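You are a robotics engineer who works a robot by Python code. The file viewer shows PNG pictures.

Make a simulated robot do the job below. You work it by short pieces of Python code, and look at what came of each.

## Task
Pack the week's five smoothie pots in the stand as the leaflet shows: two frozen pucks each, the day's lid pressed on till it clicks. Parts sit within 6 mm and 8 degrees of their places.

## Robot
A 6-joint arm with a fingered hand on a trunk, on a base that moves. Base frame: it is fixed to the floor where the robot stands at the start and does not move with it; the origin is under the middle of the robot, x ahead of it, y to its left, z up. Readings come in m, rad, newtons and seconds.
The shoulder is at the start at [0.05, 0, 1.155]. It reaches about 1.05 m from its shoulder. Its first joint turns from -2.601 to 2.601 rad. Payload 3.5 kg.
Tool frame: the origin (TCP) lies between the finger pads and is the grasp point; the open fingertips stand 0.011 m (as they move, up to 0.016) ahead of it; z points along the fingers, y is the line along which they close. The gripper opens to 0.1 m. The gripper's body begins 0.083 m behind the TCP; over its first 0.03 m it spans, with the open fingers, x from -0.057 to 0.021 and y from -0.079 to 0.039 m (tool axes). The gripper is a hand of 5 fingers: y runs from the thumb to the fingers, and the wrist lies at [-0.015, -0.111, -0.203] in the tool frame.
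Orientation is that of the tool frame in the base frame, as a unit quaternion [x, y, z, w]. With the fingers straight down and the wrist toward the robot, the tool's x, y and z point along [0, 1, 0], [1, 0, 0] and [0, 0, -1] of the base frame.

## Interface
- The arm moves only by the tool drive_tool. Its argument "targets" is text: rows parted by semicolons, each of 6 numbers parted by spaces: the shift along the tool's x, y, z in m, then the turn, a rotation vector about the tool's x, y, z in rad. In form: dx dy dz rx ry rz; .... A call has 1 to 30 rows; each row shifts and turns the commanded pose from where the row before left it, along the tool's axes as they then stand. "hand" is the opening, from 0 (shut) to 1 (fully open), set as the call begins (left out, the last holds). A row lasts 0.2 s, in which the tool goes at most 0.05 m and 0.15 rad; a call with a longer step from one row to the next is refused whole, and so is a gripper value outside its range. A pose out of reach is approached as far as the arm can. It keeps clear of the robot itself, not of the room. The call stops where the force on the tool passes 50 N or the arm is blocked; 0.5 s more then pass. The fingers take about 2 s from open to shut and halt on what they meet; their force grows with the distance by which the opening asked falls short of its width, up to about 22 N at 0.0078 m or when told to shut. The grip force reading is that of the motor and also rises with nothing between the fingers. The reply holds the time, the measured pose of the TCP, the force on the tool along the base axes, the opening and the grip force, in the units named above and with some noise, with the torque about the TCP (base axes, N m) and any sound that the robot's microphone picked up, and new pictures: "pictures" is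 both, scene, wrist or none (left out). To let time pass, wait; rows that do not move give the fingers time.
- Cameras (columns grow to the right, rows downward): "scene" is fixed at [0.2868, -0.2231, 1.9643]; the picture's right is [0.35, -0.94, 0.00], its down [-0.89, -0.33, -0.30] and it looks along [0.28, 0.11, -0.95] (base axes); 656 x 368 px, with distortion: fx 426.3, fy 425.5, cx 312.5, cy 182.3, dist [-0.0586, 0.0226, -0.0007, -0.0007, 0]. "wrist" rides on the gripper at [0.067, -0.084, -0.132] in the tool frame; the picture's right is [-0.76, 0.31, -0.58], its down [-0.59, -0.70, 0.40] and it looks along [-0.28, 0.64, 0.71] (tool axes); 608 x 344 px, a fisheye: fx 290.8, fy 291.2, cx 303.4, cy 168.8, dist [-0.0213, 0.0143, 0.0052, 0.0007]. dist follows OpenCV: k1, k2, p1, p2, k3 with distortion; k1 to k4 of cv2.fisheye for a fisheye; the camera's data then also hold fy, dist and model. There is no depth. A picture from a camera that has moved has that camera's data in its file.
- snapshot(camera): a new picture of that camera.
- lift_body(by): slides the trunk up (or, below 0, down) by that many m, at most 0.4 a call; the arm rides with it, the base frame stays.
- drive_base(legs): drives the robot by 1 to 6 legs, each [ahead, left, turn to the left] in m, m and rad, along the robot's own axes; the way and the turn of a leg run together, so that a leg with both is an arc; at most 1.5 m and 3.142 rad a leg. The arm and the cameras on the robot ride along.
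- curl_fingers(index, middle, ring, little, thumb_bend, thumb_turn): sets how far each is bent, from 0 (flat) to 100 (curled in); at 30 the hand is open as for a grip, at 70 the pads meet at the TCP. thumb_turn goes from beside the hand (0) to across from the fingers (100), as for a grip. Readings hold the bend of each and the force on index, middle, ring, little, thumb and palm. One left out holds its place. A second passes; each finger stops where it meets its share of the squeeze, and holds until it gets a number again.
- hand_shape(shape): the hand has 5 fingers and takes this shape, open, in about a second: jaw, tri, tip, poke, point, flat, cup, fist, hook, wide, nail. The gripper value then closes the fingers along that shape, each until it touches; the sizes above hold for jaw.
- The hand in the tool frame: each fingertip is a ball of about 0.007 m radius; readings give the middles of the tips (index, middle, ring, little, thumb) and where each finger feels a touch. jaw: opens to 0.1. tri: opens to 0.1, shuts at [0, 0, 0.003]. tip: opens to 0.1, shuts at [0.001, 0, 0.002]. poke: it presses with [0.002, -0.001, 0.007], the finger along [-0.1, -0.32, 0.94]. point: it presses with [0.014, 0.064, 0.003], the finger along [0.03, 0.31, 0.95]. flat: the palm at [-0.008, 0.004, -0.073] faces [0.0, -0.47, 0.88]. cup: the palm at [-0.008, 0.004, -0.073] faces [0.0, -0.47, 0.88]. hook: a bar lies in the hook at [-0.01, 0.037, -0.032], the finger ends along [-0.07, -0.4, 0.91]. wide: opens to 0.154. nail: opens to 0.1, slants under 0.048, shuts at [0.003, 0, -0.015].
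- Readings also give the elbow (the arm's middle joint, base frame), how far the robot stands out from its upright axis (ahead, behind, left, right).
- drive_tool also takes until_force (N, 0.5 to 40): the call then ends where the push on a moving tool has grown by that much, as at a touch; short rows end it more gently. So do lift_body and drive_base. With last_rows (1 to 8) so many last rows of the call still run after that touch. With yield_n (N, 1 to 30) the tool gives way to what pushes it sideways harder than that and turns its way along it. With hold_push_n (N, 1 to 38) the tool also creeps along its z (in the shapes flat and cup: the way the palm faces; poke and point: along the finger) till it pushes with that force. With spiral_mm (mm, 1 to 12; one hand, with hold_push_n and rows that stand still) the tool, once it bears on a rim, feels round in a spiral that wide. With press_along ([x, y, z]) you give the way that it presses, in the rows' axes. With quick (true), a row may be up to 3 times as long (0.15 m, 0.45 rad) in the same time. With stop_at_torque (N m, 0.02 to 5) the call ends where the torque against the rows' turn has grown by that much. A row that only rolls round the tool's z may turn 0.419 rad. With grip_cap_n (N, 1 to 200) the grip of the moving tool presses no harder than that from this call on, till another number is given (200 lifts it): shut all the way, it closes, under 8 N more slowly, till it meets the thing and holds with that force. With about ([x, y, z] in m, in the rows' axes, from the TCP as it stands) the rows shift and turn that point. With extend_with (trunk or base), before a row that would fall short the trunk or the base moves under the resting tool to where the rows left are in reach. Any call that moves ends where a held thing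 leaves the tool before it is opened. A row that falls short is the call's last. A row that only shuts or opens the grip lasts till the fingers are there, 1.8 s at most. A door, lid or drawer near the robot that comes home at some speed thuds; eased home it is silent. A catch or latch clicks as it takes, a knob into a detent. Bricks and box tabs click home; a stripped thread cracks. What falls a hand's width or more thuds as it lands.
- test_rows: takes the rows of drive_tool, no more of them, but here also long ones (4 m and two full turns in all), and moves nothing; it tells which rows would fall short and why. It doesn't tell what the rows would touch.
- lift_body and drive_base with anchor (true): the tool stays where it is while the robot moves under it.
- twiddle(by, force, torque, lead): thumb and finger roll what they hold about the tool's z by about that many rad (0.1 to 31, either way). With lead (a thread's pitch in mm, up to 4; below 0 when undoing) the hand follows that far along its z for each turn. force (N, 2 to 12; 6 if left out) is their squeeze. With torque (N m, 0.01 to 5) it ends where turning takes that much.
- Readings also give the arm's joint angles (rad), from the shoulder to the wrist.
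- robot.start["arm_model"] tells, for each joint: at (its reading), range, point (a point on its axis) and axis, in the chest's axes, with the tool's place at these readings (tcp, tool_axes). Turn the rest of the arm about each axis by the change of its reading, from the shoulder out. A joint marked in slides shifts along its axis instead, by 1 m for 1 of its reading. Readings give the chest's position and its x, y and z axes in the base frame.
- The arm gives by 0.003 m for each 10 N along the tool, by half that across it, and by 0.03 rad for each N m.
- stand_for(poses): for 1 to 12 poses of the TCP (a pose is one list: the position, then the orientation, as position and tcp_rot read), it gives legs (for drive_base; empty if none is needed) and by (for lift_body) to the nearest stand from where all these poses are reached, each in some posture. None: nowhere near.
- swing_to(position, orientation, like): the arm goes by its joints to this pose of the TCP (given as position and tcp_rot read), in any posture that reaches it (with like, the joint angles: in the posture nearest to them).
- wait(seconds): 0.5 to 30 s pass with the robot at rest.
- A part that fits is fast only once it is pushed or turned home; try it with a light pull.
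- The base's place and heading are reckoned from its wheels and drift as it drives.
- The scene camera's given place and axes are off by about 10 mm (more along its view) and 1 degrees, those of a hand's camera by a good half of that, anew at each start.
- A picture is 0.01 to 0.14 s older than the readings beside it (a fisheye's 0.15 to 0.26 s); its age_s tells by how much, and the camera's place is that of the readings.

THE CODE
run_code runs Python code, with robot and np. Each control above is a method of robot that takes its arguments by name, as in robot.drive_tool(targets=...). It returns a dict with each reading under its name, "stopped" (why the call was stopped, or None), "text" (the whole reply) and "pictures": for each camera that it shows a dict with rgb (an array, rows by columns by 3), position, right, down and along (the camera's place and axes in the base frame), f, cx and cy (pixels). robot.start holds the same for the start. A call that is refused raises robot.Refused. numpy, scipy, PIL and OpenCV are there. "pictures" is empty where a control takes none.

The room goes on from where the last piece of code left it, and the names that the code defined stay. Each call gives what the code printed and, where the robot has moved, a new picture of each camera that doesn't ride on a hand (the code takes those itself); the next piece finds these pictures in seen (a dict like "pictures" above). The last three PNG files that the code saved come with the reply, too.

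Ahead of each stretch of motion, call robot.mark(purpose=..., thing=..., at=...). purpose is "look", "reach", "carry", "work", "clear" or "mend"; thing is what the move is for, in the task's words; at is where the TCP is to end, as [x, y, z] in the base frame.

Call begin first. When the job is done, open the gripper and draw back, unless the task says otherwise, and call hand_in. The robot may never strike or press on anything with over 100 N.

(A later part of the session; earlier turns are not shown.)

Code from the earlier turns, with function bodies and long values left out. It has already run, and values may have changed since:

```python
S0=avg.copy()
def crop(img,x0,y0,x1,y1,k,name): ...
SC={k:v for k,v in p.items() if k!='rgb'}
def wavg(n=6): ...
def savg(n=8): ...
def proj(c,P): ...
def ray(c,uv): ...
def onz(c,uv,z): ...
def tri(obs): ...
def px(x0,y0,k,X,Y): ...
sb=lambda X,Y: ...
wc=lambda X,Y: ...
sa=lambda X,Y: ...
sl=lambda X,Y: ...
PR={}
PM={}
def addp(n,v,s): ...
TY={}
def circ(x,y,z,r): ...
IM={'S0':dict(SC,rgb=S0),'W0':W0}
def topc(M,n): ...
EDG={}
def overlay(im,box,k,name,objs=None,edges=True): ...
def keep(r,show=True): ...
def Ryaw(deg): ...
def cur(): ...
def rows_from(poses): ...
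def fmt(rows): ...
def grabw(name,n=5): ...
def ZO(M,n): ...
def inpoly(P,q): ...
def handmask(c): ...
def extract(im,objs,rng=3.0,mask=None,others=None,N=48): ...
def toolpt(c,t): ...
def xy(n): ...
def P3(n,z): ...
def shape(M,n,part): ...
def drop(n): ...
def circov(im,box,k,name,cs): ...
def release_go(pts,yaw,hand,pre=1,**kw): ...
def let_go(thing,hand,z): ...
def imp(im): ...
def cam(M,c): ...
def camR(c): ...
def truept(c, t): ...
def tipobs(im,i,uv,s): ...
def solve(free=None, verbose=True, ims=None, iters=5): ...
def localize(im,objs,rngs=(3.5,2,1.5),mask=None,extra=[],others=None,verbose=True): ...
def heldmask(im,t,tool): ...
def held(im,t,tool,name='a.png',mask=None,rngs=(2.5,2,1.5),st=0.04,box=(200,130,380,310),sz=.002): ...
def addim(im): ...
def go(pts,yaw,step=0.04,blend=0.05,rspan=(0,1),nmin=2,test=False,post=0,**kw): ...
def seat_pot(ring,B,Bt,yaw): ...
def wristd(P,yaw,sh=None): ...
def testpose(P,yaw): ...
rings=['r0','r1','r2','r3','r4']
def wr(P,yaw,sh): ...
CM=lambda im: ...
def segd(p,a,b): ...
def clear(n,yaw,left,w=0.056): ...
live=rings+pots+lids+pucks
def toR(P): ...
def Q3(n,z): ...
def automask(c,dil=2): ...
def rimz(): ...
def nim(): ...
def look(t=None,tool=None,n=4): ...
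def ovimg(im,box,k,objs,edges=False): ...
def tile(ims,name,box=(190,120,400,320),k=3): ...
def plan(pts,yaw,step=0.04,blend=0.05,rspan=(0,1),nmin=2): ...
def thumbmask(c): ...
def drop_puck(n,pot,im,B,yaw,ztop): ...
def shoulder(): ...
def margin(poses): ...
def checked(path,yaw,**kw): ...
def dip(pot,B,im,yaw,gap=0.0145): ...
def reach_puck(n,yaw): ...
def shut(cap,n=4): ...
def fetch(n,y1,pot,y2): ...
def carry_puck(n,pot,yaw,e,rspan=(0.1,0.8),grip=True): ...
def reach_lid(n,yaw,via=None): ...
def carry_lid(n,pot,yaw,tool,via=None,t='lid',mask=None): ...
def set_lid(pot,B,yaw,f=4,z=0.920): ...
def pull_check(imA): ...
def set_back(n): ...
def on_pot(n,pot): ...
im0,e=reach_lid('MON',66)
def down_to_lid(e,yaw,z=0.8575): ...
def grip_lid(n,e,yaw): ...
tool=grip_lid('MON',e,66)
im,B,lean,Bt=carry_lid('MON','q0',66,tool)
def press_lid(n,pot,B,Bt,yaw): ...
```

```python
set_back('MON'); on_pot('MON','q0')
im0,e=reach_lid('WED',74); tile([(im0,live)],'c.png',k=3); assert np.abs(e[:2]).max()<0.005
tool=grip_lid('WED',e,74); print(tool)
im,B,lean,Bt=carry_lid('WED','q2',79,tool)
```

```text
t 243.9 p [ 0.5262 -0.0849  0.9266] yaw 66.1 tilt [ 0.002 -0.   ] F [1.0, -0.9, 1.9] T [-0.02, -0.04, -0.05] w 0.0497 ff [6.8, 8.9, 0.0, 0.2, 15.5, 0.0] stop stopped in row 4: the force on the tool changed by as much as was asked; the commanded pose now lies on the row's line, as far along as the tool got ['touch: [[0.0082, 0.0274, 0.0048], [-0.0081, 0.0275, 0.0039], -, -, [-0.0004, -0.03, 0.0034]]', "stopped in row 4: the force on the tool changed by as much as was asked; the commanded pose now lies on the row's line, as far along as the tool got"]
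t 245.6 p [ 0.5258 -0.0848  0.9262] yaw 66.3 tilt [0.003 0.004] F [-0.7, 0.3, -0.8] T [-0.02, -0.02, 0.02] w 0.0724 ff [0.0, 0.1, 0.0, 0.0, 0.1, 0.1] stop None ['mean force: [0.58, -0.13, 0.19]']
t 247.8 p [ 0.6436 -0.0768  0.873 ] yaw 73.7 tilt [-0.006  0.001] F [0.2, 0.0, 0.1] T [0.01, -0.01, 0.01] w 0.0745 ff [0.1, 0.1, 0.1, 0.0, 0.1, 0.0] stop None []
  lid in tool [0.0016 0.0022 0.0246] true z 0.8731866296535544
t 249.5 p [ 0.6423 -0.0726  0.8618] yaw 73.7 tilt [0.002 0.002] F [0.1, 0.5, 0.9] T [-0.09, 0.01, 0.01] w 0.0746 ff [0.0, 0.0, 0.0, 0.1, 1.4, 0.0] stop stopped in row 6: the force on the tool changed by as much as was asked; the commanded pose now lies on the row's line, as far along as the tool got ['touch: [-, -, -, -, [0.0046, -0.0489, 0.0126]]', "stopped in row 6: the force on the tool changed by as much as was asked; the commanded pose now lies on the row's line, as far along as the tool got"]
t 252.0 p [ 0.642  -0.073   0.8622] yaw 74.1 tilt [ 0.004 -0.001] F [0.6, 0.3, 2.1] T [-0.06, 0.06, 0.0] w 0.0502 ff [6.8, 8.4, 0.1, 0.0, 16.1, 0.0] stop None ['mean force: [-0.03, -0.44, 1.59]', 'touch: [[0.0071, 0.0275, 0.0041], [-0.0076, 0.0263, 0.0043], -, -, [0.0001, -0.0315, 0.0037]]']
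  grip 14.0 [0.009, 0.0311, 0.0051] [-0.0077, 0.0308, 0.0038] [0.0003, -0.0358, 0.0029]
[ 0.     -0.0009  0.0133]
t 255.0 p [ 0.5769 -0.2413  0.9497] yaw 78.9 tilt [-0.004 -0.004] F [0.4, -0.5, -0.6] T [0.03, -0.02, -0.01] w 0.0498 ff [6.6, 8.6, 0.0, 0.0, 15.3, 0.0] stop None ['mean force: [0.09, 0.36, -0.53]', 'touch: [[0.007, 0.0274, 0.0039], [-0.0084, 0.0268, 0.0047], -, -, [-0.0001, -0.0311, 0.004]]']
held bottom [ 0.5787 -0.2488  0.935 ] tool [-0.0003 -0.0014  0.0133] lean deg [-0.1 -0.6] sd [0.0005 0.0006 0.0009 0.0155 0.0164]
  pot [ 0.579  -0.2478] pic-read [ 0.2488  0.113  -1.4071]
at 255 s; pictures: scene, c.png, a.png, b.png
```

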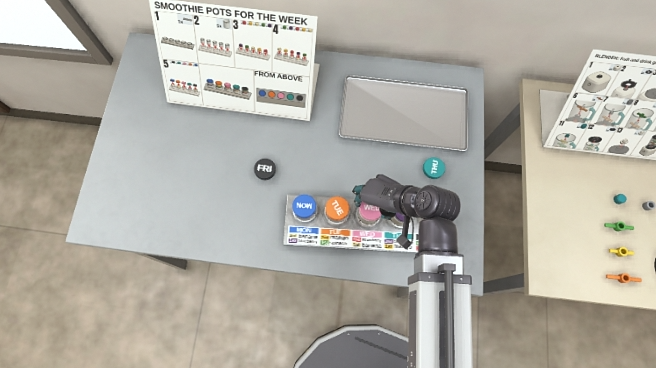

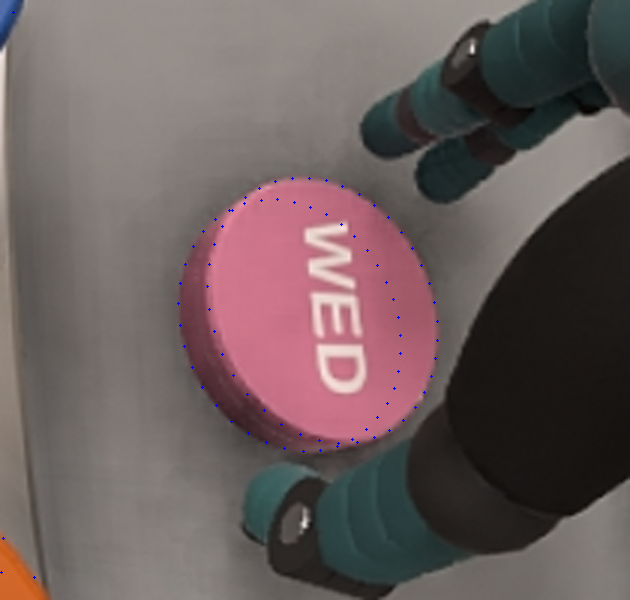

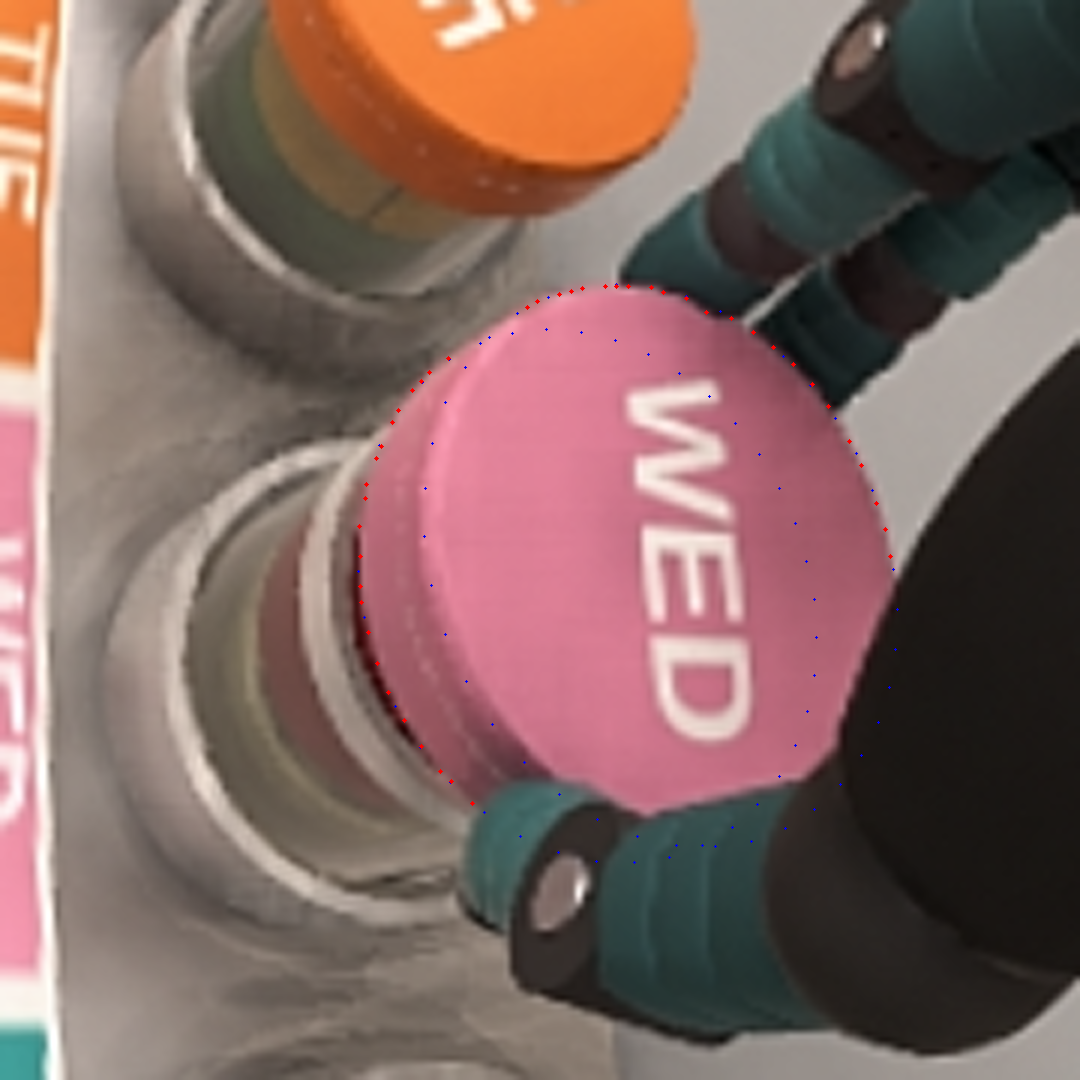

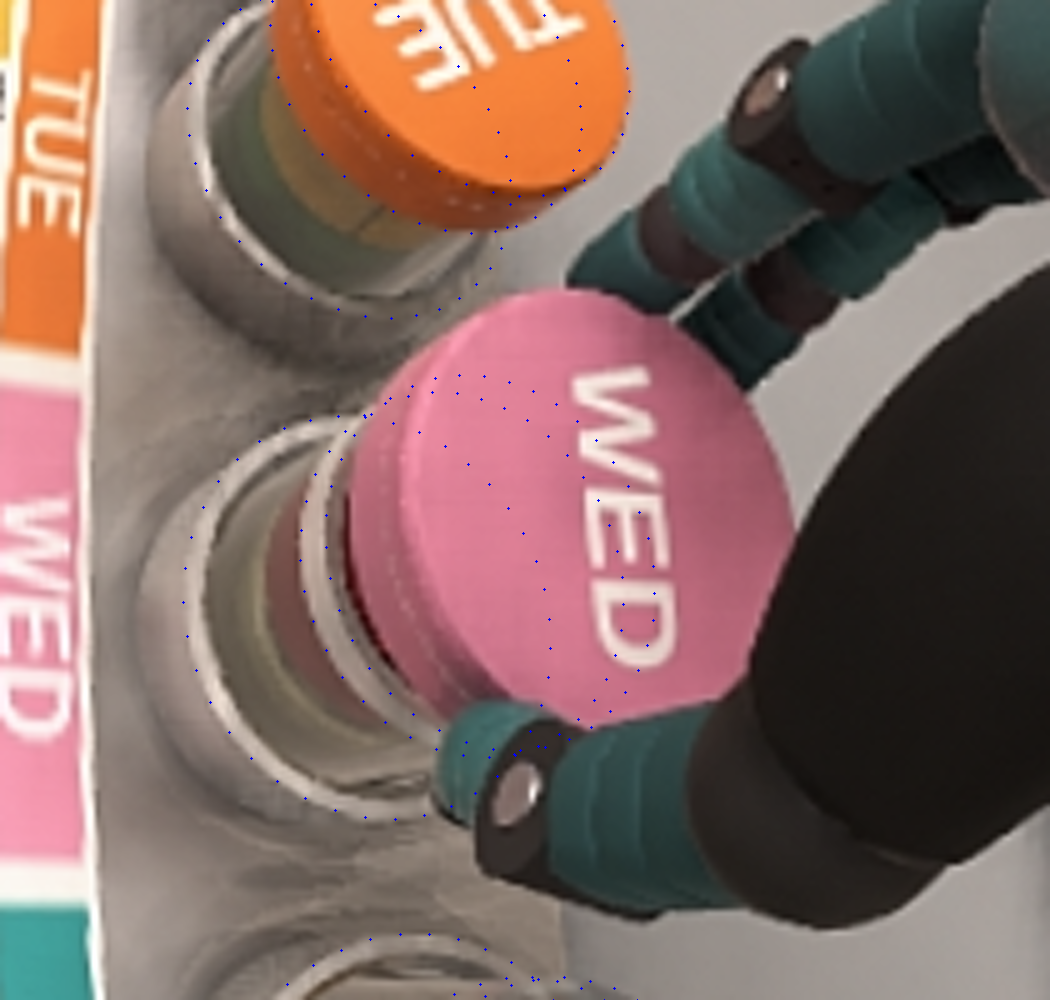

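```python
TMASK=thumbmask(IM[im]).copy()
r=press_lid('WED','q2',B,Bt,79)
```

```text
shift [0.2529 1.0265]
t 257.8 p [ 0.5771 -0.2403  0.9274] yaw 78.9 tilt [ 0.004 -0.002] F [0.2, -0.6, 4.3] T [-0.07, 0.05, -0.01] w 0.05 ff [6.9, 8.6, 0.0, 0.0, 16.8, 0.1] stop stopped in row 11: the force on the tool changed by as much as was asked; the commanded pose now lies on the row's line, as far along as the tool got ['touch: [[0.0066, 0.0271, 0.004], [-0.0089, 0.0273, 0.0043], -, -, [-0.0008, -0.0311, 0.0039]]', 'heard: snap', "stopped in row 11: the force on the tool changed by as much as was asked; the commanded pose now lies on the row's line, as far along as the tool got"]
  bottom 0.9141185395131317
t 258.9 p [ 0.5775 -0.2408  0.9318] yaw 78.8 tilt [0.004 0.002] F [0.6, -1.0, -0.9] T [0.02, -0.01, 0.02] w 0.0496 ff [6.6, 7.9, 0.0, 0.0, 15.2, 0.1] stop None ['mean force: [-0.15, 0.07, -1.22]', 'touch: [[0.0064, 0.027, 0.0056], [-0.0096, 0.0274, 0.0042], -, -, [0.0003, -0.0301, 0.004]]']
at 259 s; pictures: scene, a.png
```

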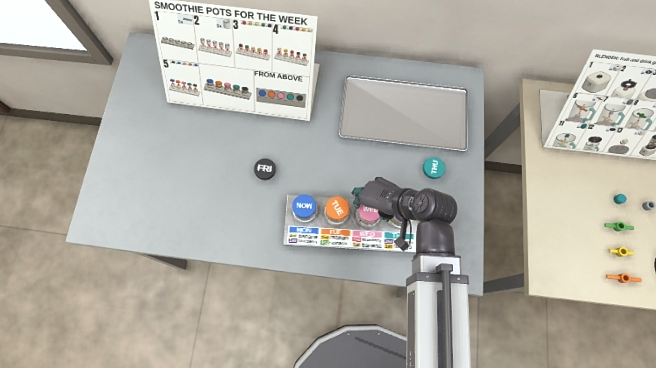

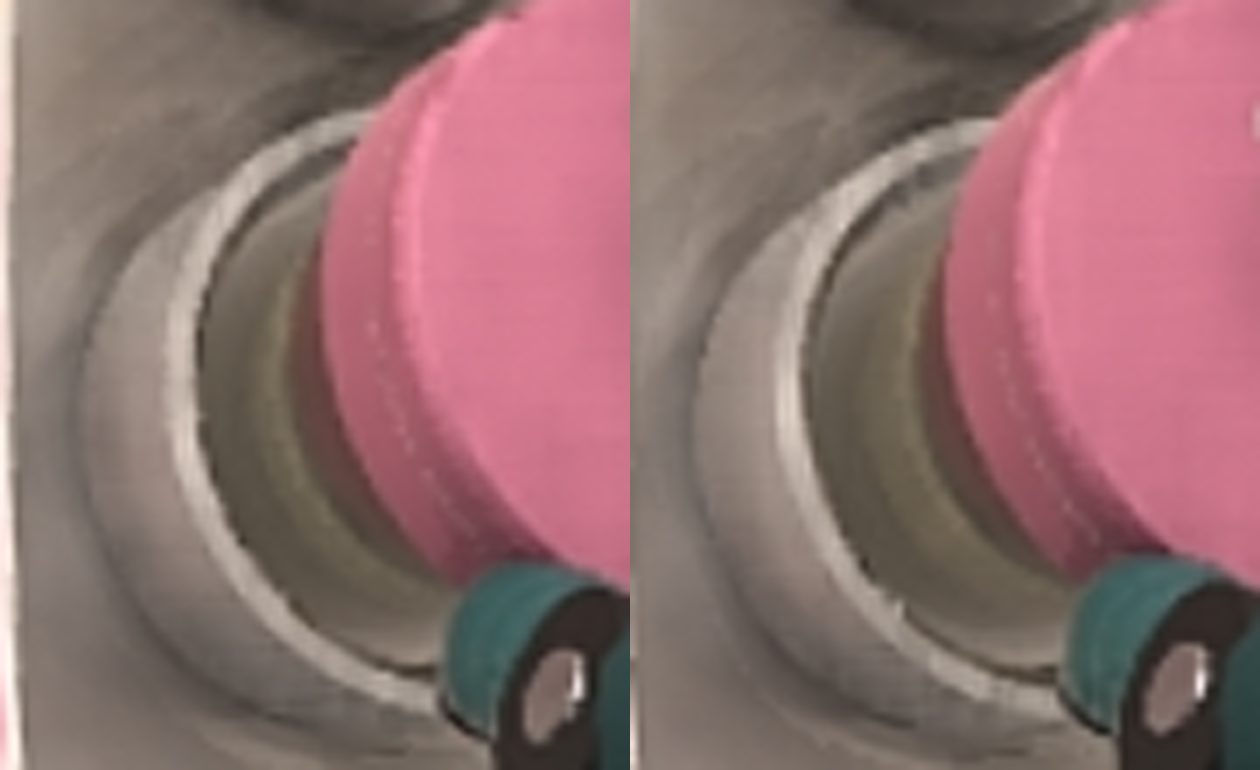

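```python
def set_back(n):
    r=keep(robot.drive_tool(targets=fmt([np.array([0,0,0.002,0,0,0])]*4),until_force=3.5))
    let_go(n+' lid',0.69,0.965); return r
def reach_lid(n,yaw,via=None):
    p0=cur()[0]; t=Q3(n,0.873)
    robot.mark(purpose='reach',thing=n+' lid',at=Q3(n,0.862).tolist())
    checked([[p0[0],p0[1],0.975]]+([via] if via is not None else [])+[[t[0],t[1],0.955],t],yaw,step=0.042,blend=0.035,rspan=(0.15,0.8),post=1,hand=0.735)
    im=nim(); grabw(im,4); localize(im,live,mask=handmask(IM[im]),others=live,verbose=False)
    e=Ryaw(yaw).T@(P3(n,PM['zt'])-truept(IM[im],[0,0,0])); print('  lid in tool',e,'true z',truept(IM[im],[0,0,0])[2]); return im,e
set_back('WED'); on_pot('WED','q2')
im0,e=reach_lid('FRI',68); tile([(im0,live)],'c.png',k=3); assert np.abs(e[:2]).max()<0.005
tool=grip_lid('FRI',e,68); print(tool)
im,B,lean,Bt=carry_lid('FRI','q4',66,tool,via=[0.66,-0.2,0.975],t='blacklid',mask=TMASK)
```

```text
t 260.3 p [ 0.5762 -0.2388  0.9276] yaw 78.9 tilt [ 0.004 -0.   ] F [1.1, -0.8, 2.2] T [-0.03, -0.01, 0.01] w 0.05 ff [6.9, 8.6, 0.1, 0.0, 15.8, 0.0] stop stopped in row 4: the force on the tool changed by as much as was asked; the commanded pose now lies on the row's line, as far along as the tool got ['touch: [[0.0072, 0.0272, 0.0043], [-0.0084, 0.0274, 0.0043], -, -, [-0.0002, -0.0302, 0.0042]]', "stopped in row 4: the force on the tool changed by as much as was asked; the commanded pose now lies on the row's line, as far along as the tool got"]
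t 262.0 p [ 0.5766 -0.2391  0.9274] yaw 78.9 tilt [0.006 0.001] F [-0.1, -0.1, 0.5] T [-0.04, 0.03, 0.01] w 0.0699 ff [0.0, 0.0, 0.0, 0.1, 0.0, 0.0] stop None ['mean force: [-0.07, 0.21, 0.63]']
t 265.2 p [0.6006 0.0618 0.8728] yaw 68.2 tilt [-0.008  0.002] F [0.1, 0.9, 0.5] T [0.02, 0.02, -0.01] w 0.0724 ff [0.0, 0.0, 0.0, 0.0, 0.0, 0.0] stop None []
  lid in tool [0.0008 0.0019 0.024 ] true z 0.8726082648227196
t 266.8 p [0.5999 0.0638 0.8618] yaw 67.7 tilt [0.    0.002] F [0.6, 0.1, 1.1] T [-0.04, 0.02, 0.0] w 0.0726 ff [0.1, 0.0, 0.0, 0.1, 1.2, 0.0] stop stopped in row 5: the force on the tool changed by as much as was asked; the commanded pose now lies on the row's line, as far along as the tool got ['touch: [-, -, -, -, [0.0036, -0.0484, 0.0122]]', "stopped in row 5: the force on the tool changed by as much as was asked; the commanded pose now lies on the row's line, as far along as the tool got"]
t 268.9 p [0.5993 0.0634 0.8634] yaw 67.7 tilt [0.    0.002] F [1.4, 0.9, 2.6] T [-0.02, 0.01, -0.02] w 0.0467 ff [7.5, 8.1, 0.0, 0.0, 15.1, 0.0] stop None ['mean force: [-0.1, 0.01, 0.69]', 'touch: [[0.0077, 0.0248, 0.0048], [-0.0066, 0.0255, 0.0052], -, -, [0.0005, -0.032, 0.004]]']
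  grip 13.7 [0.0098, 0.0296, 0.0038] [-0.0083, 0.0297, 0.0048] [0.0002, -0.0371, 0.0041]
[ 0.     -0.0022  0.0145]
t 273.7 p [ 0.6289 -0.3967  0.9505] yaw 66.0 tilt [ 0.002 -0.002] F [0.0, 0.0, 0.4] T [-0.01, -0.01, 0.0] w 0.0471 ff [8.0, 7.7, 0.1, 0.0, 15.4, 0.1] stop None ['mean force: [0.2, 0.13, -0.18]', 'touch: [[0.0089, 0.025, 0.0052], [-0.007, 0.026, 0.004], -, -, [-0.0001, -0.0327, 0.0039]]']
held bottom [ 0.6291 -0.4053  0.935 ] tool [-0.0008 -0.003   0.014 ] lean deg [ 0.  -0.5] sd [0.0006 0.0005 0.0009 0.0154 0.0188]
  pot [ 0.628  -0.4051] pic-read [ 0.2438  0.9949 -1.5115]
at 274 s; pictures: scene, c.png, a.png, b.png
```

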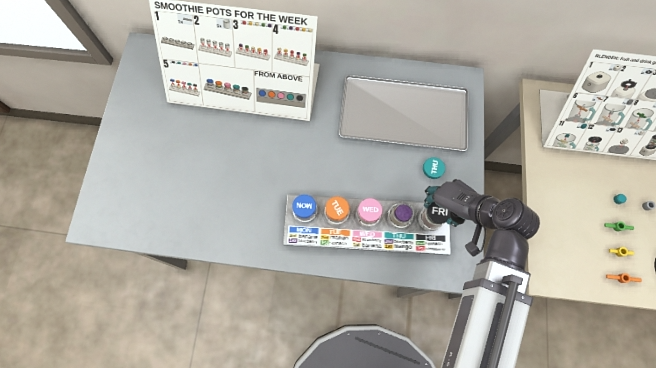

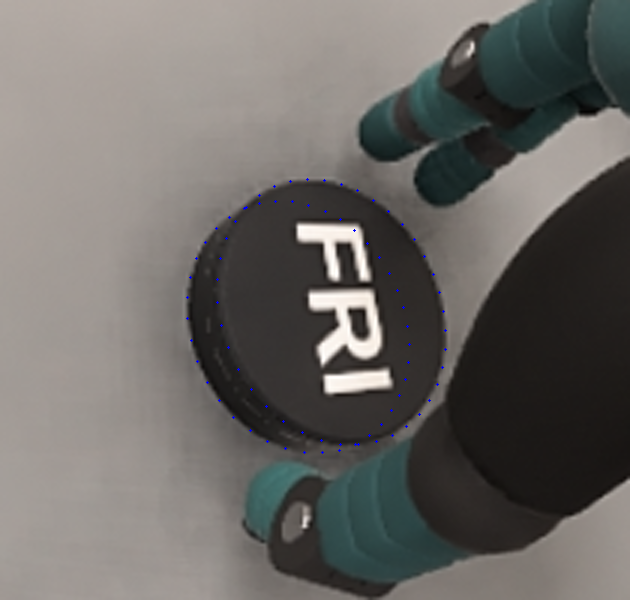

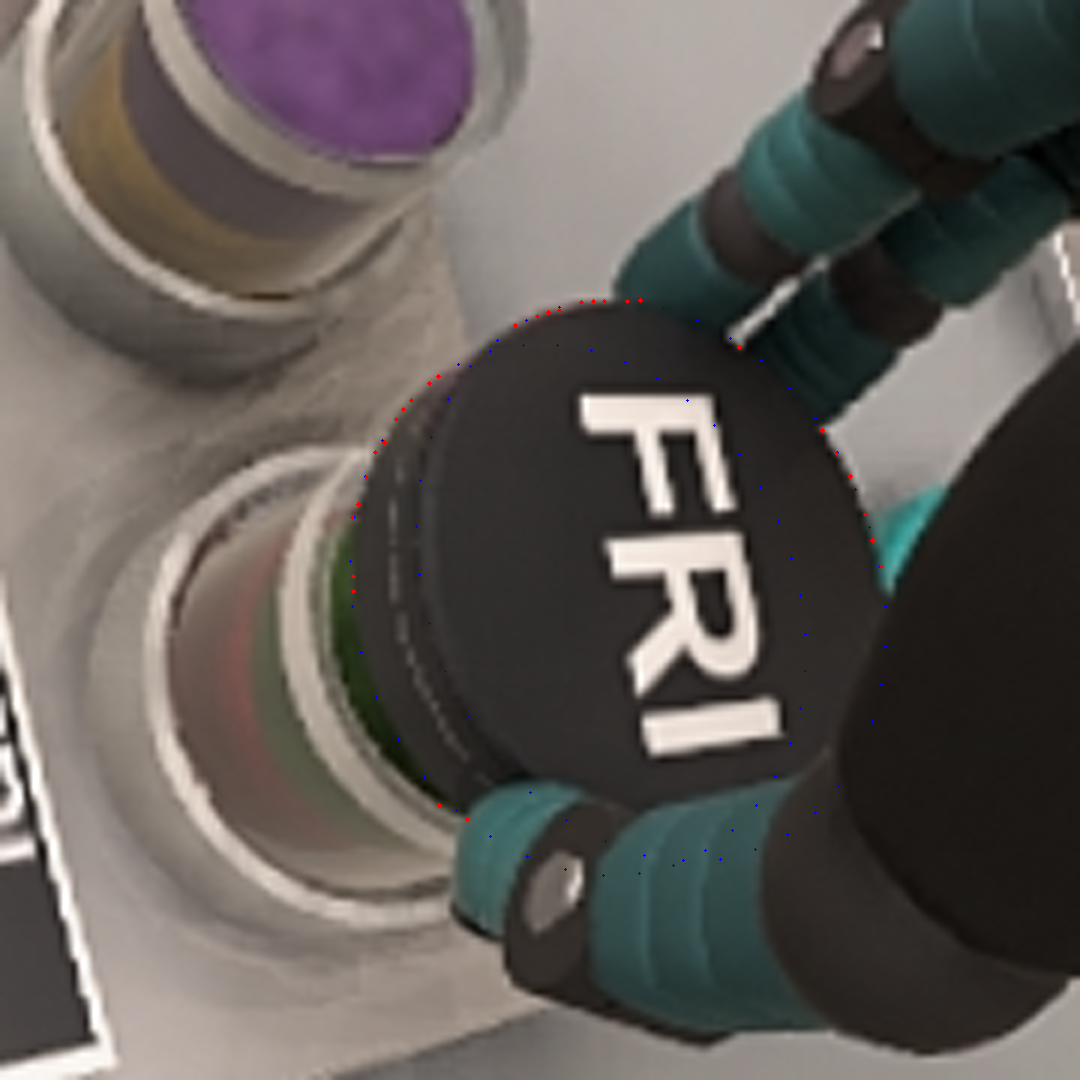

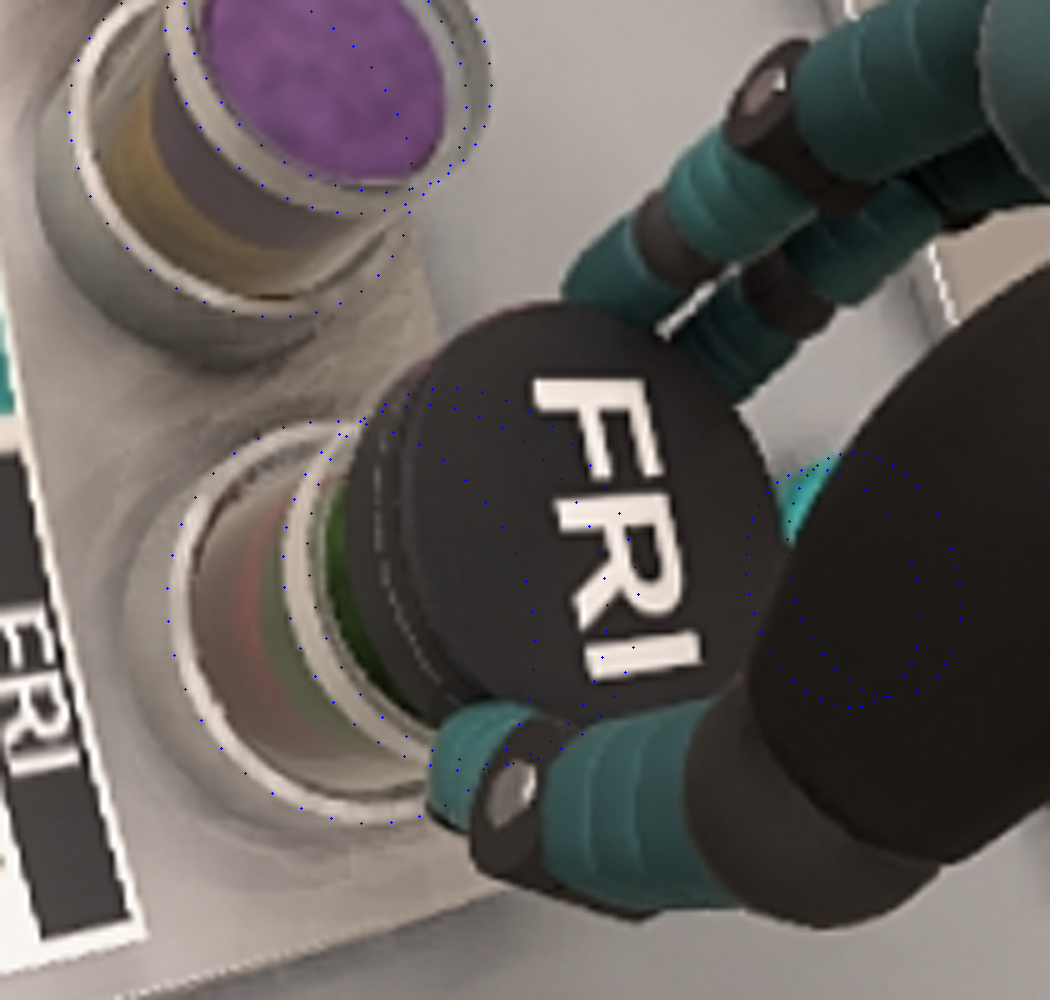

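```python
r=press_lid('FRI','q4',B,Bt,66)
```

```text
shift [-1.1589  0.25  ]
t 276.5 p [ 0.6284 -0.3962  0.9288] yaw 66.0 tilt [-0.001 -0.004] F [-0.2, 0.5, 2.3] T [0.0, 0.04, -0.03] w 0.0473 ff [7.4, 8.3, 0.0, 0.0, 16.3, 0.0] stop stopped in row 11: the force on the tool changed by as much as was asked; the commanded pose now lies on the row's line, as far along as the tool got ['touch: [[0.0079, 0.0259, 0.0054], [-0.008, 0.0266, 0.0047], -, -, [-0.0004, -0.0328, 0.0045]]', 'heard: snap', "stopped in row 11: the force on the tool changed by as much as was asked; the commanded pose now lies on the row's line, as far along as the tool got"]
  bottom 0.9147674168401042
t 277.6 p [ 0.6287 -0.3968  0.9334] yaw 66.0 tilt [-0.    -0.002] F [0.1, -0.1, -1.3] T [0.0, 0.0, 0.02] w 0.0473 ff [7.0, 8.1, 0.0, 0.1, 15.2, 0.0] stop None ['mean force: [-0.75, 0.88, -0.94]', 'touch: [[0.0075, 0.0254, 0.005], [-0.007, 0.0265, 0.0048], -, -, [-0.0005, -0.0323, 0.004]]']
at 278 s; pictures: scene, a.png
```

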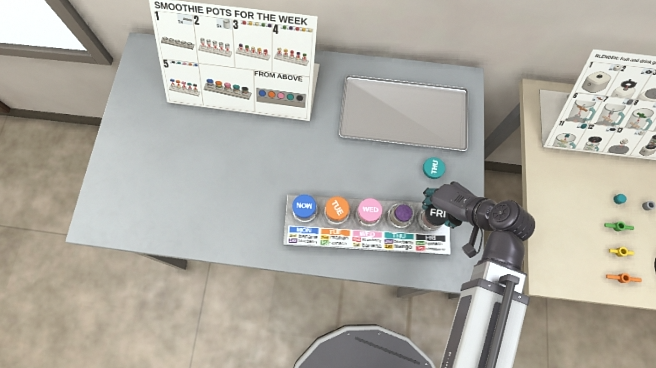

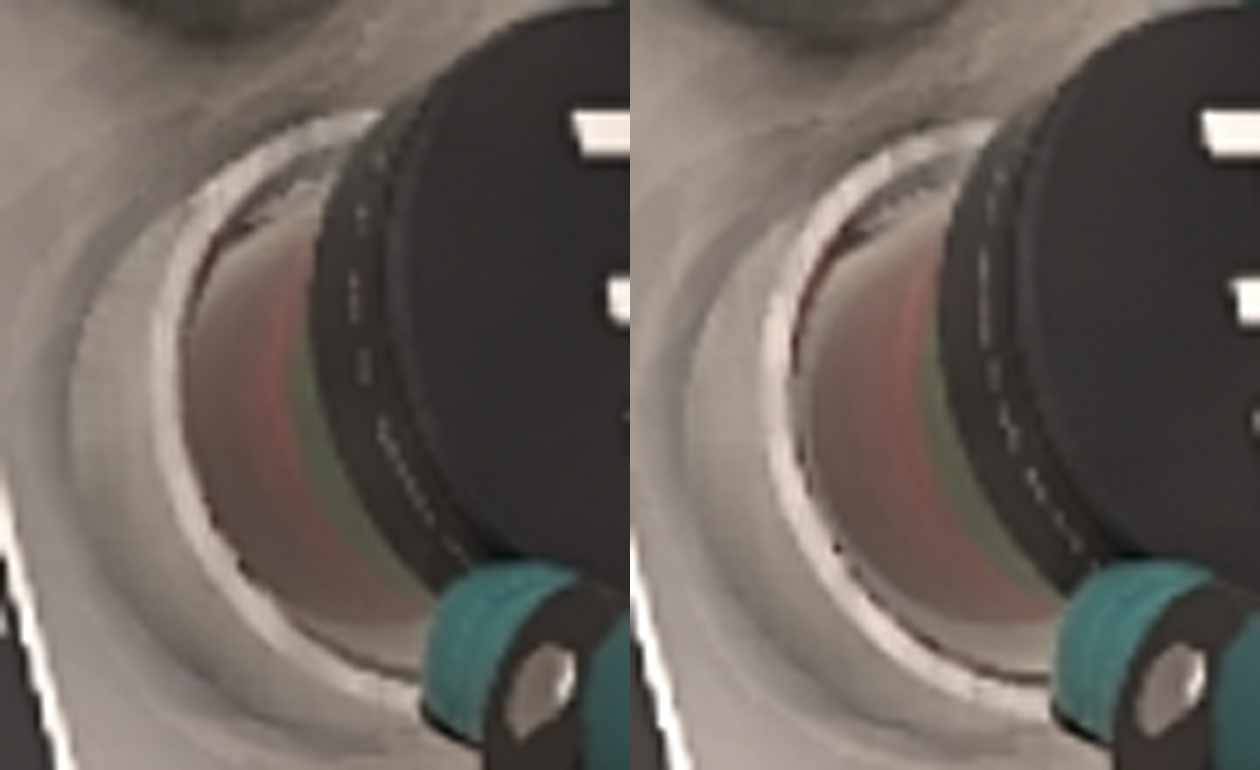

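```python
set_back('FRI'); m=on_pot('FRI','q4')
im0,e=reach_lid('THU',68); tile([(im0,live)],'c.png',k=3); assert np.abs(e[:2]).max()<0.005
tool=grip_lid('THU',e,68); print(tool)
im,B,lean,Bt=carry_lid('THU','q3',75,tool,mask=TMASK)
```

```text
t 279.1 p [ 0.6274 -0.3962  0.9301] yaw 66.0 tilt [ 0.002 -0.002] F [1.3, 0.6, 0.9] T [-0.02, 0.0, -0.02] w 0.0479 ff [8.0, 8.8, 0.0, 0.0, 15.6, 0.0] stop stopped in row 4: the force on the tool changed by as much as was asked; the commanded pose now lies on the row's line, as far along as the tool got ['touch: [[0.0084, 0.0254, 0.005], [-0.0065, 0.0257, 0.006], -, -, [0.0001, -0.0311, 0.0043]]', "stopped in row 4: the force on the tool changed by as much as was asked; the commanded pose now lies on the row's line, as far along as the tool got"]
t 280.8 p [ 0.6274 -0.3964  0.9298] yaw 66.0 tilt [ 0.002 -0.002] F [0.4, 0.2, 1.0] T [-0.02, 0.04, -0.01] w 0.0704 ff [0.1, 0.0, 0.0, 0.1, 0.0, 0.0] stop None ['mean force: [-0.06, 0.18, 0.34]']
t 283.4 p [ 0.7729 -0.3668  0.8722] yaw 68.0 tilt [0.001 0.004] F [-0.2, -0.3, 0.5] T [0.01, 0.0, 0.02] w 0.073 ff [0.1, 0.0, 0.0, 0.0, 0.0, 0.0] stop None []
  lid in tool [0.0004 0.0017 0.0234] true z 0.8719596546864147
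t 285.0 p [ 0.7723 -0.3651  0.8616] yaw 68.0 tilt [-0.002  0.002] F [0.1, 0.5, -0.2] T [-0.02, 0.0, 0.02] w 0.0731 ff [0.1, 0.1, 0.0, 0.1, 0.9, 0.0] stop stopped in row 5: the force on the tool changed by as much as was asked; the commanded pose now lies on the row's line, as far along as the tool got ['touch: [-, -, -, -, [0.0041, -0.0482, 0.0125]]', "stopped in row 5: the force on the tool changed by as much as was asked; the commanded pose now lies on the row's line, as far along as the tool got"]
t 287.3 p [ 0.7722 -0.3654  0.862 ] yaw 68.0 tilt [-0.002  0.002] F [-0.5, -1.4, 1.6] T [0.0, 0.03, 0.02] w 0.0504 ff [6.7, 8.1, 0.0, 0.0, 15.8, 0.1] stop None ['mean force: [0.0, -0.27, 1.42]', 'touch: [[0.0074, 0.0279, 0.0036], [-0.0068, 0.0263, 0.0043], -, -, [-0.0002, -0.0297, 0.0038]]']
  grip 14.1 [0.0086, 0.032, 0.0042] [-0.009, 0.0311, 0.0031] [0.0002, -0.0343, 0.0034]
[0.     0.0001 0.0131]
t 290.3 p [ 0.6029 -0.3194  0.9479] yaw 75.1 tilt [ 0.003 -0.006] F [0.4, -0.8, 0.4] T [0.01, 0.01, 0.03] w 0.05 ff [7.3, 8.9, 0.0, 0.0, 15.3, 0.0] stop None ['mean force: [-0.71, -0.03, -0.15]', 'touch: [[0.0072, 0.0274, 0.0047], [-0.0069, 0.0271, 0.0033], -, -, [0.0005, -0.0308, 0.0038]]']
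held bottom [ 0.6043 -0.3256  0.935 ] tool [0.0005 0.0002 0.0114] lean deg [-3.  -1.7] sd [0.0005 0.0006 0.0009 0.0173 0.0181]
  pot [ 0.6037 -0.3267] pic-read [ 0.7541 -0.1162 -1.4833]
at 290 s; pictures: scene, c.png, a.png, b.png
```

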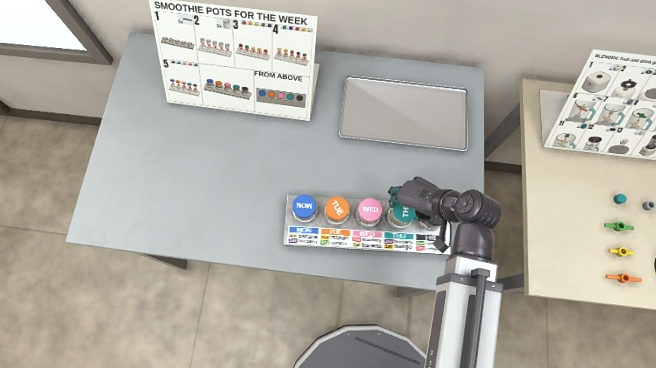

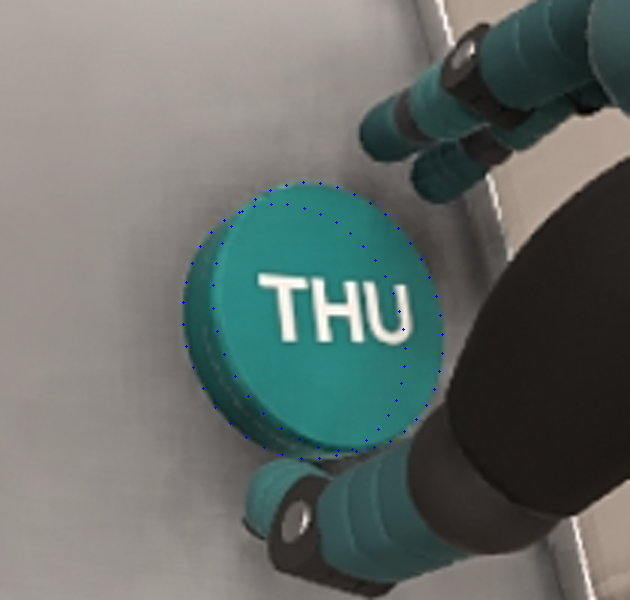

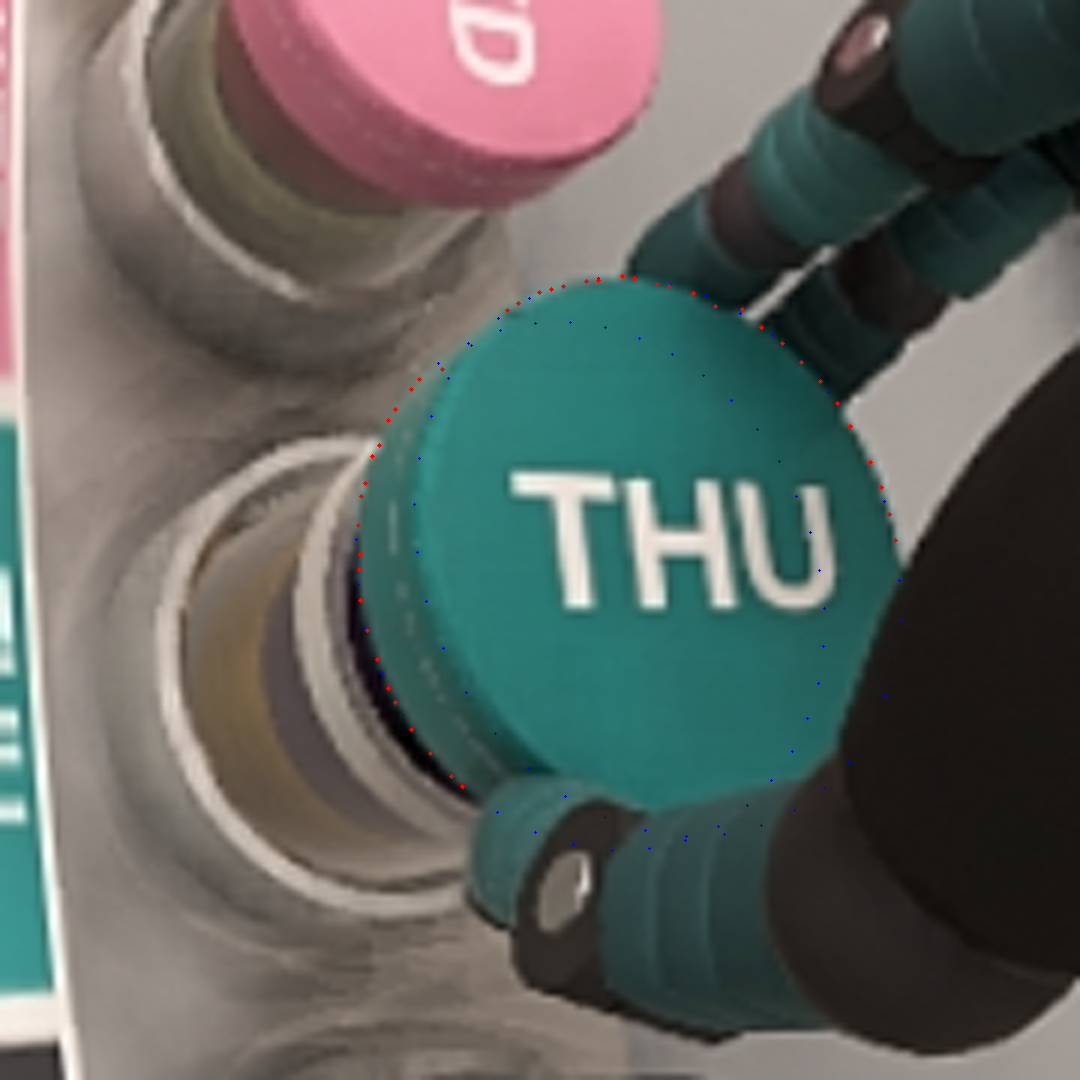

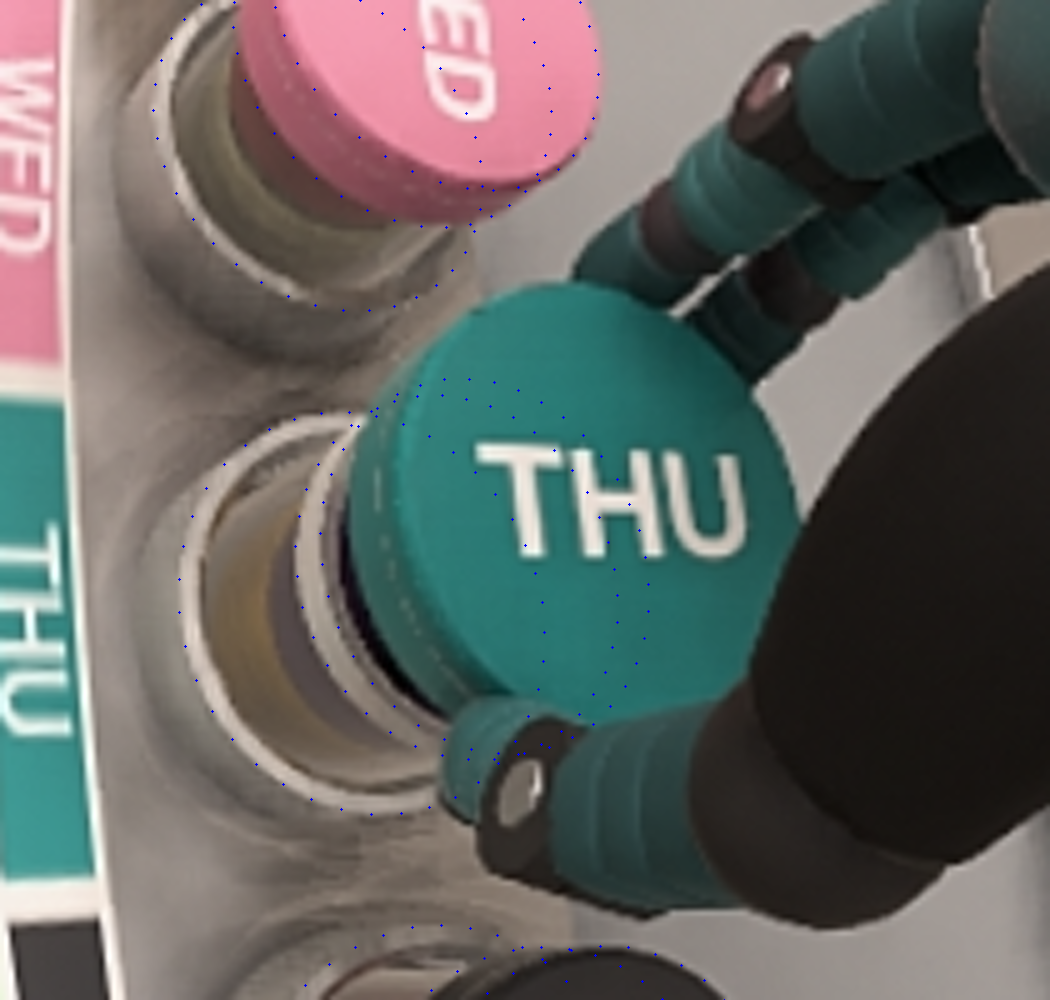

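```python
B,lean,Bt=held(im,'lid',tool,name='c.png',sz=.0006,st=.012,mask=TMASK)
r=press_lid('THU','q3',B,Bt,75)
```

```text
held bottom [ 0.6042 -0.3253  0.9339] tool [0.0006 0.0004 0.0125] lean deg [-0.5 -0.7] sd [0.0003 0.0003 0.0005 0.0112 0.0102]
  shift [-0.5549 -1.3736]
t 293.2 p [ 0.6019 -0.3212  0.927 ] yaw 75.1 tilt [-0.002  0.002] F [1.5, 1.0, 5.7] T [-0.04, 0.02, -0.01] w 0.0506 ff [7.3, 9.6, 0.0, 0.0, 15.7, 0.1] stop stopped in row 12: the force on the tool changed by as much as was asked; the commanded pose now lies on the row's line, as far along as the tool got ['touch: [[0.0067, 0.0276, 0.0043], [-0.0066, 0.0284, 0.0036], -, -, [-0.0002, -0.0292, 0.0041]]', 'heard: snap', "stopped in row 12: the force on the tool changed by as much as was asked; the commanded pose now lies on the row's line, as far along as the tool got"]
  bottom 0.9145169553012219
t 294.4 p [ 0.6018 -0.3213  0.93  ] yaw 75.1 tilt [-0.002  0.002] F [0.0, 0.3, -1.6] T [-0.02, -0.01, 0.0] w 0.0501 ff [7.0, 8.8, 0.1, 0.1, 14.9, 0.0] stop None ['mean force: [0.05, -0.01, -0.66]', 'touch: [[0.0065, 0.0275, 0.004], [-0.007, 0.0275, 0.0042], -, -, [-0.0006, -0.0304, 0.0047]]']
at 294 s; pictures: scene, c.png, a.png
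```

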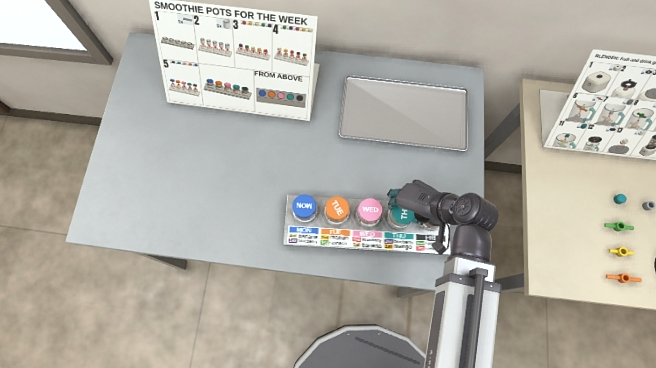

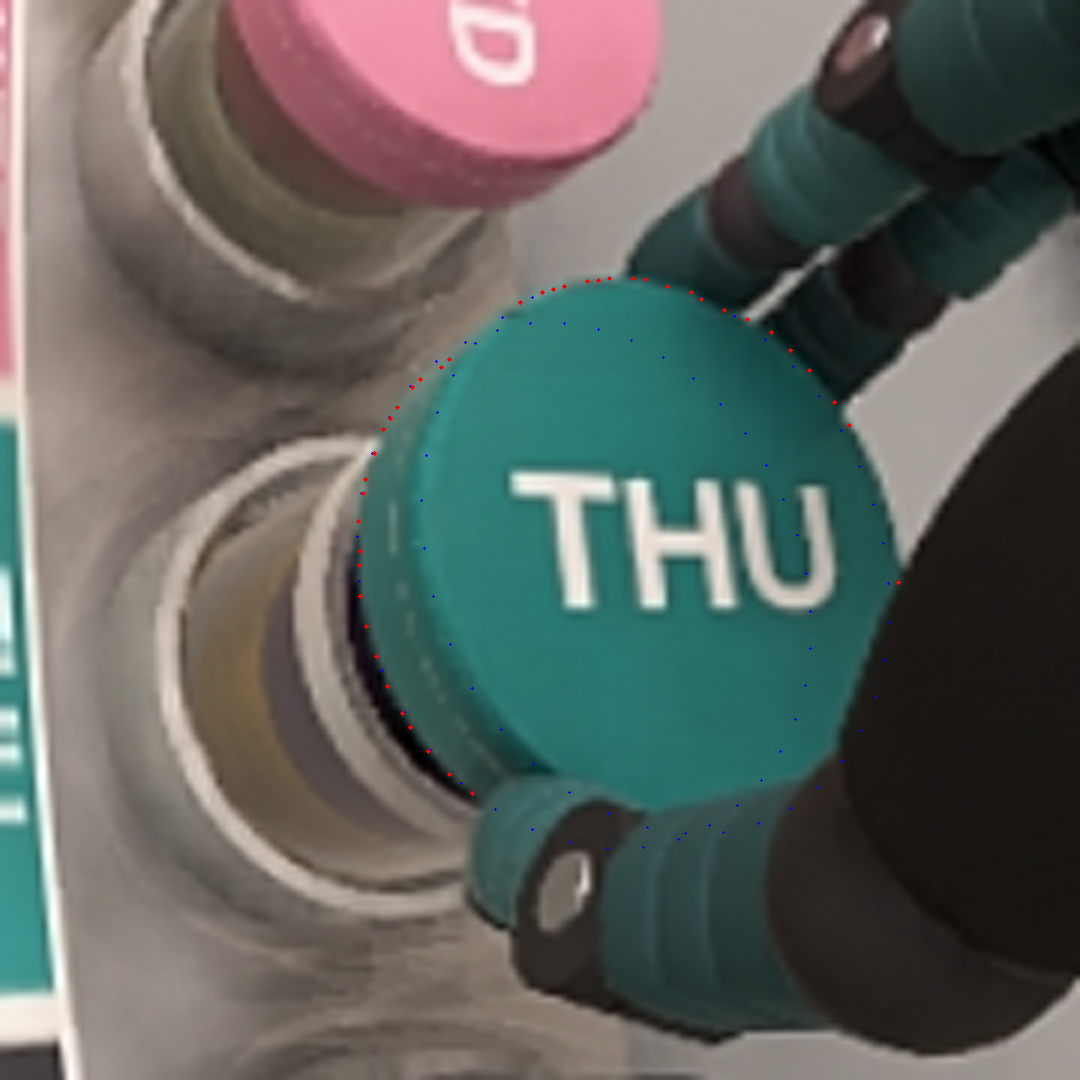

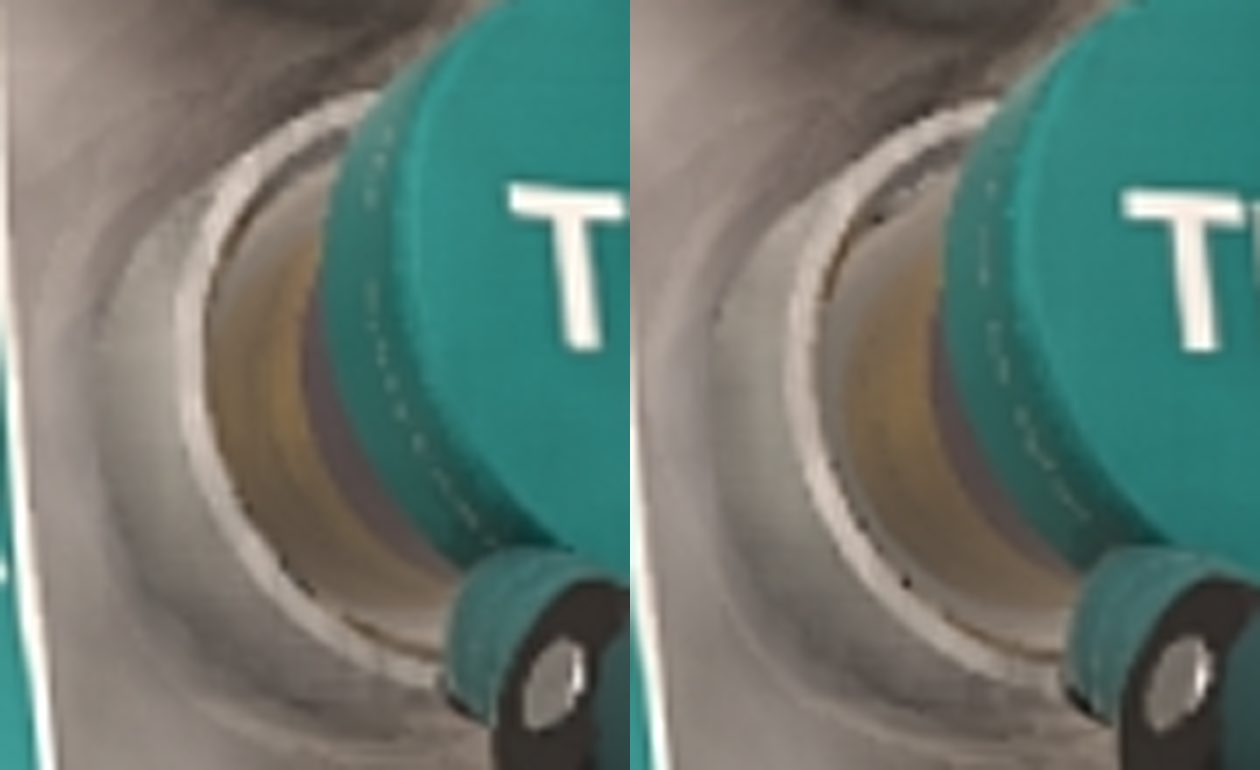

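```python
set_back('THU'); on_pot('THU','q3')
p0=cur()[0]; end=[0.68,-0.54,1.07]
robot.mark(purpose='clear',thing='smoothie pots',at=end)
go([[p0[0],p0[1],0.955]],75,step=0.02) if False else None
checked([[p0[0],p0[1],0.995],end],25,step=0.04,blend=0.035,rspan=(0.3,1.0),post=1,hand=0.74)
imF=nim(); grabw(imF,6); IM['SF']=dict(SC,rgb=savg(10))
on=[n for n in live if n.endswith('on')]
for k in [k for k in EDG if k[1] in on]: EDG.pop(k)
localize(imF,rings,mask=handmask(IM[imF]),others=live,verbose=False)
for n in on:
    for s in 'xyz': PR[n+s]=(PR[n+s][0],.005)
for rng in (2.5,1.5):
    extract(imF,on,rng,mask=handmask(IM[imF])); extract('SF',on,1.5)
    solve(free=[n+s for n in on for s in 'xyz']+imp(imF),ims=[imF,'SF'],verbose=False)
for n,rg in zip(['MON','TUE','WED','THU','FRI'],rings): print(n,'off ring mm',((xy(n+'on')-xy(rg))*1000).round(1),'lid foot z',round(PM[n+'onz'],4))
crop(IM['SF']['rgb'],270,170,470,265,7,'a.png'); crop(IM[imF]['rgb'],0,0,400,344,3,'b.png')
print('change on table away from the work',np.abs(IM['SF']['rgb'][0:125,140:330]-S0[0:125,140:330]).mean())
```

```text
t 295.8 p [ 0.6027 -0.3203  0.9277] yaw 75.1 tilt [-0.002  0.002] F [1.0, 0.5, 1.0] T [-0.04, 0.05, -0.04] w 0.0501 ff [7.2, 9.0, 0.1, 0.0, 15.0, 0.1] stop stopped in row 4: the force on the tool changed by as much as was asked; the commanded pose now lies on the row's line, as far along as the tool got ['touch: [[0.007, 0.0279, 0.0038], [-0.0068, 0.0278, 0.0027], -, -, [0.0011, -0.0298, 0.0043]]', "stopped in row 4: the force on the tool changed by as much as was asked; the commanded pose now lies on the row's line, as far along as the tool got"]
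t 297.5 p [ 0.6028 -0.3203  0.9274] yaw 75.1 tilt [-0.002  0.002] F [0.0, 1.0, -0.3] T [-0.04, -0.02, -0.04] w 0.0697 ff [0.1, 0.0, 0.0, 0.1, 0.0, 0.1] stop None ['mean force: [0.24, 0.06, 0.35]']
t 301.1 p [ 0.6791 -0.5419  1.0699] yaw 25.2 tilt [ 0.002 -0.001] F [0.1, 0.2, -0.5] T [0.02, 0.01, -0.03] w 0.0721 ff [0.0, 0.0, 0.1, 0.0, 0.0, 0.0] stop None []
MON off ring mm [0.1 0.8] lid foot z 0.9134
TUE off ring mm [-0.   0.1] lid foot z 0.9136
WED off ring mm [0.5 0.5] lid foot z 0.9137
THU off ring mm [-0.5 -0.8] lid foot z 0.9143
FRI off ring mm [ 0.4 -0.9] lid foot z 0.9136
change on table away from the work 0.8766191812865496
at 301 s; pictures: scene, a.png, b.png
```

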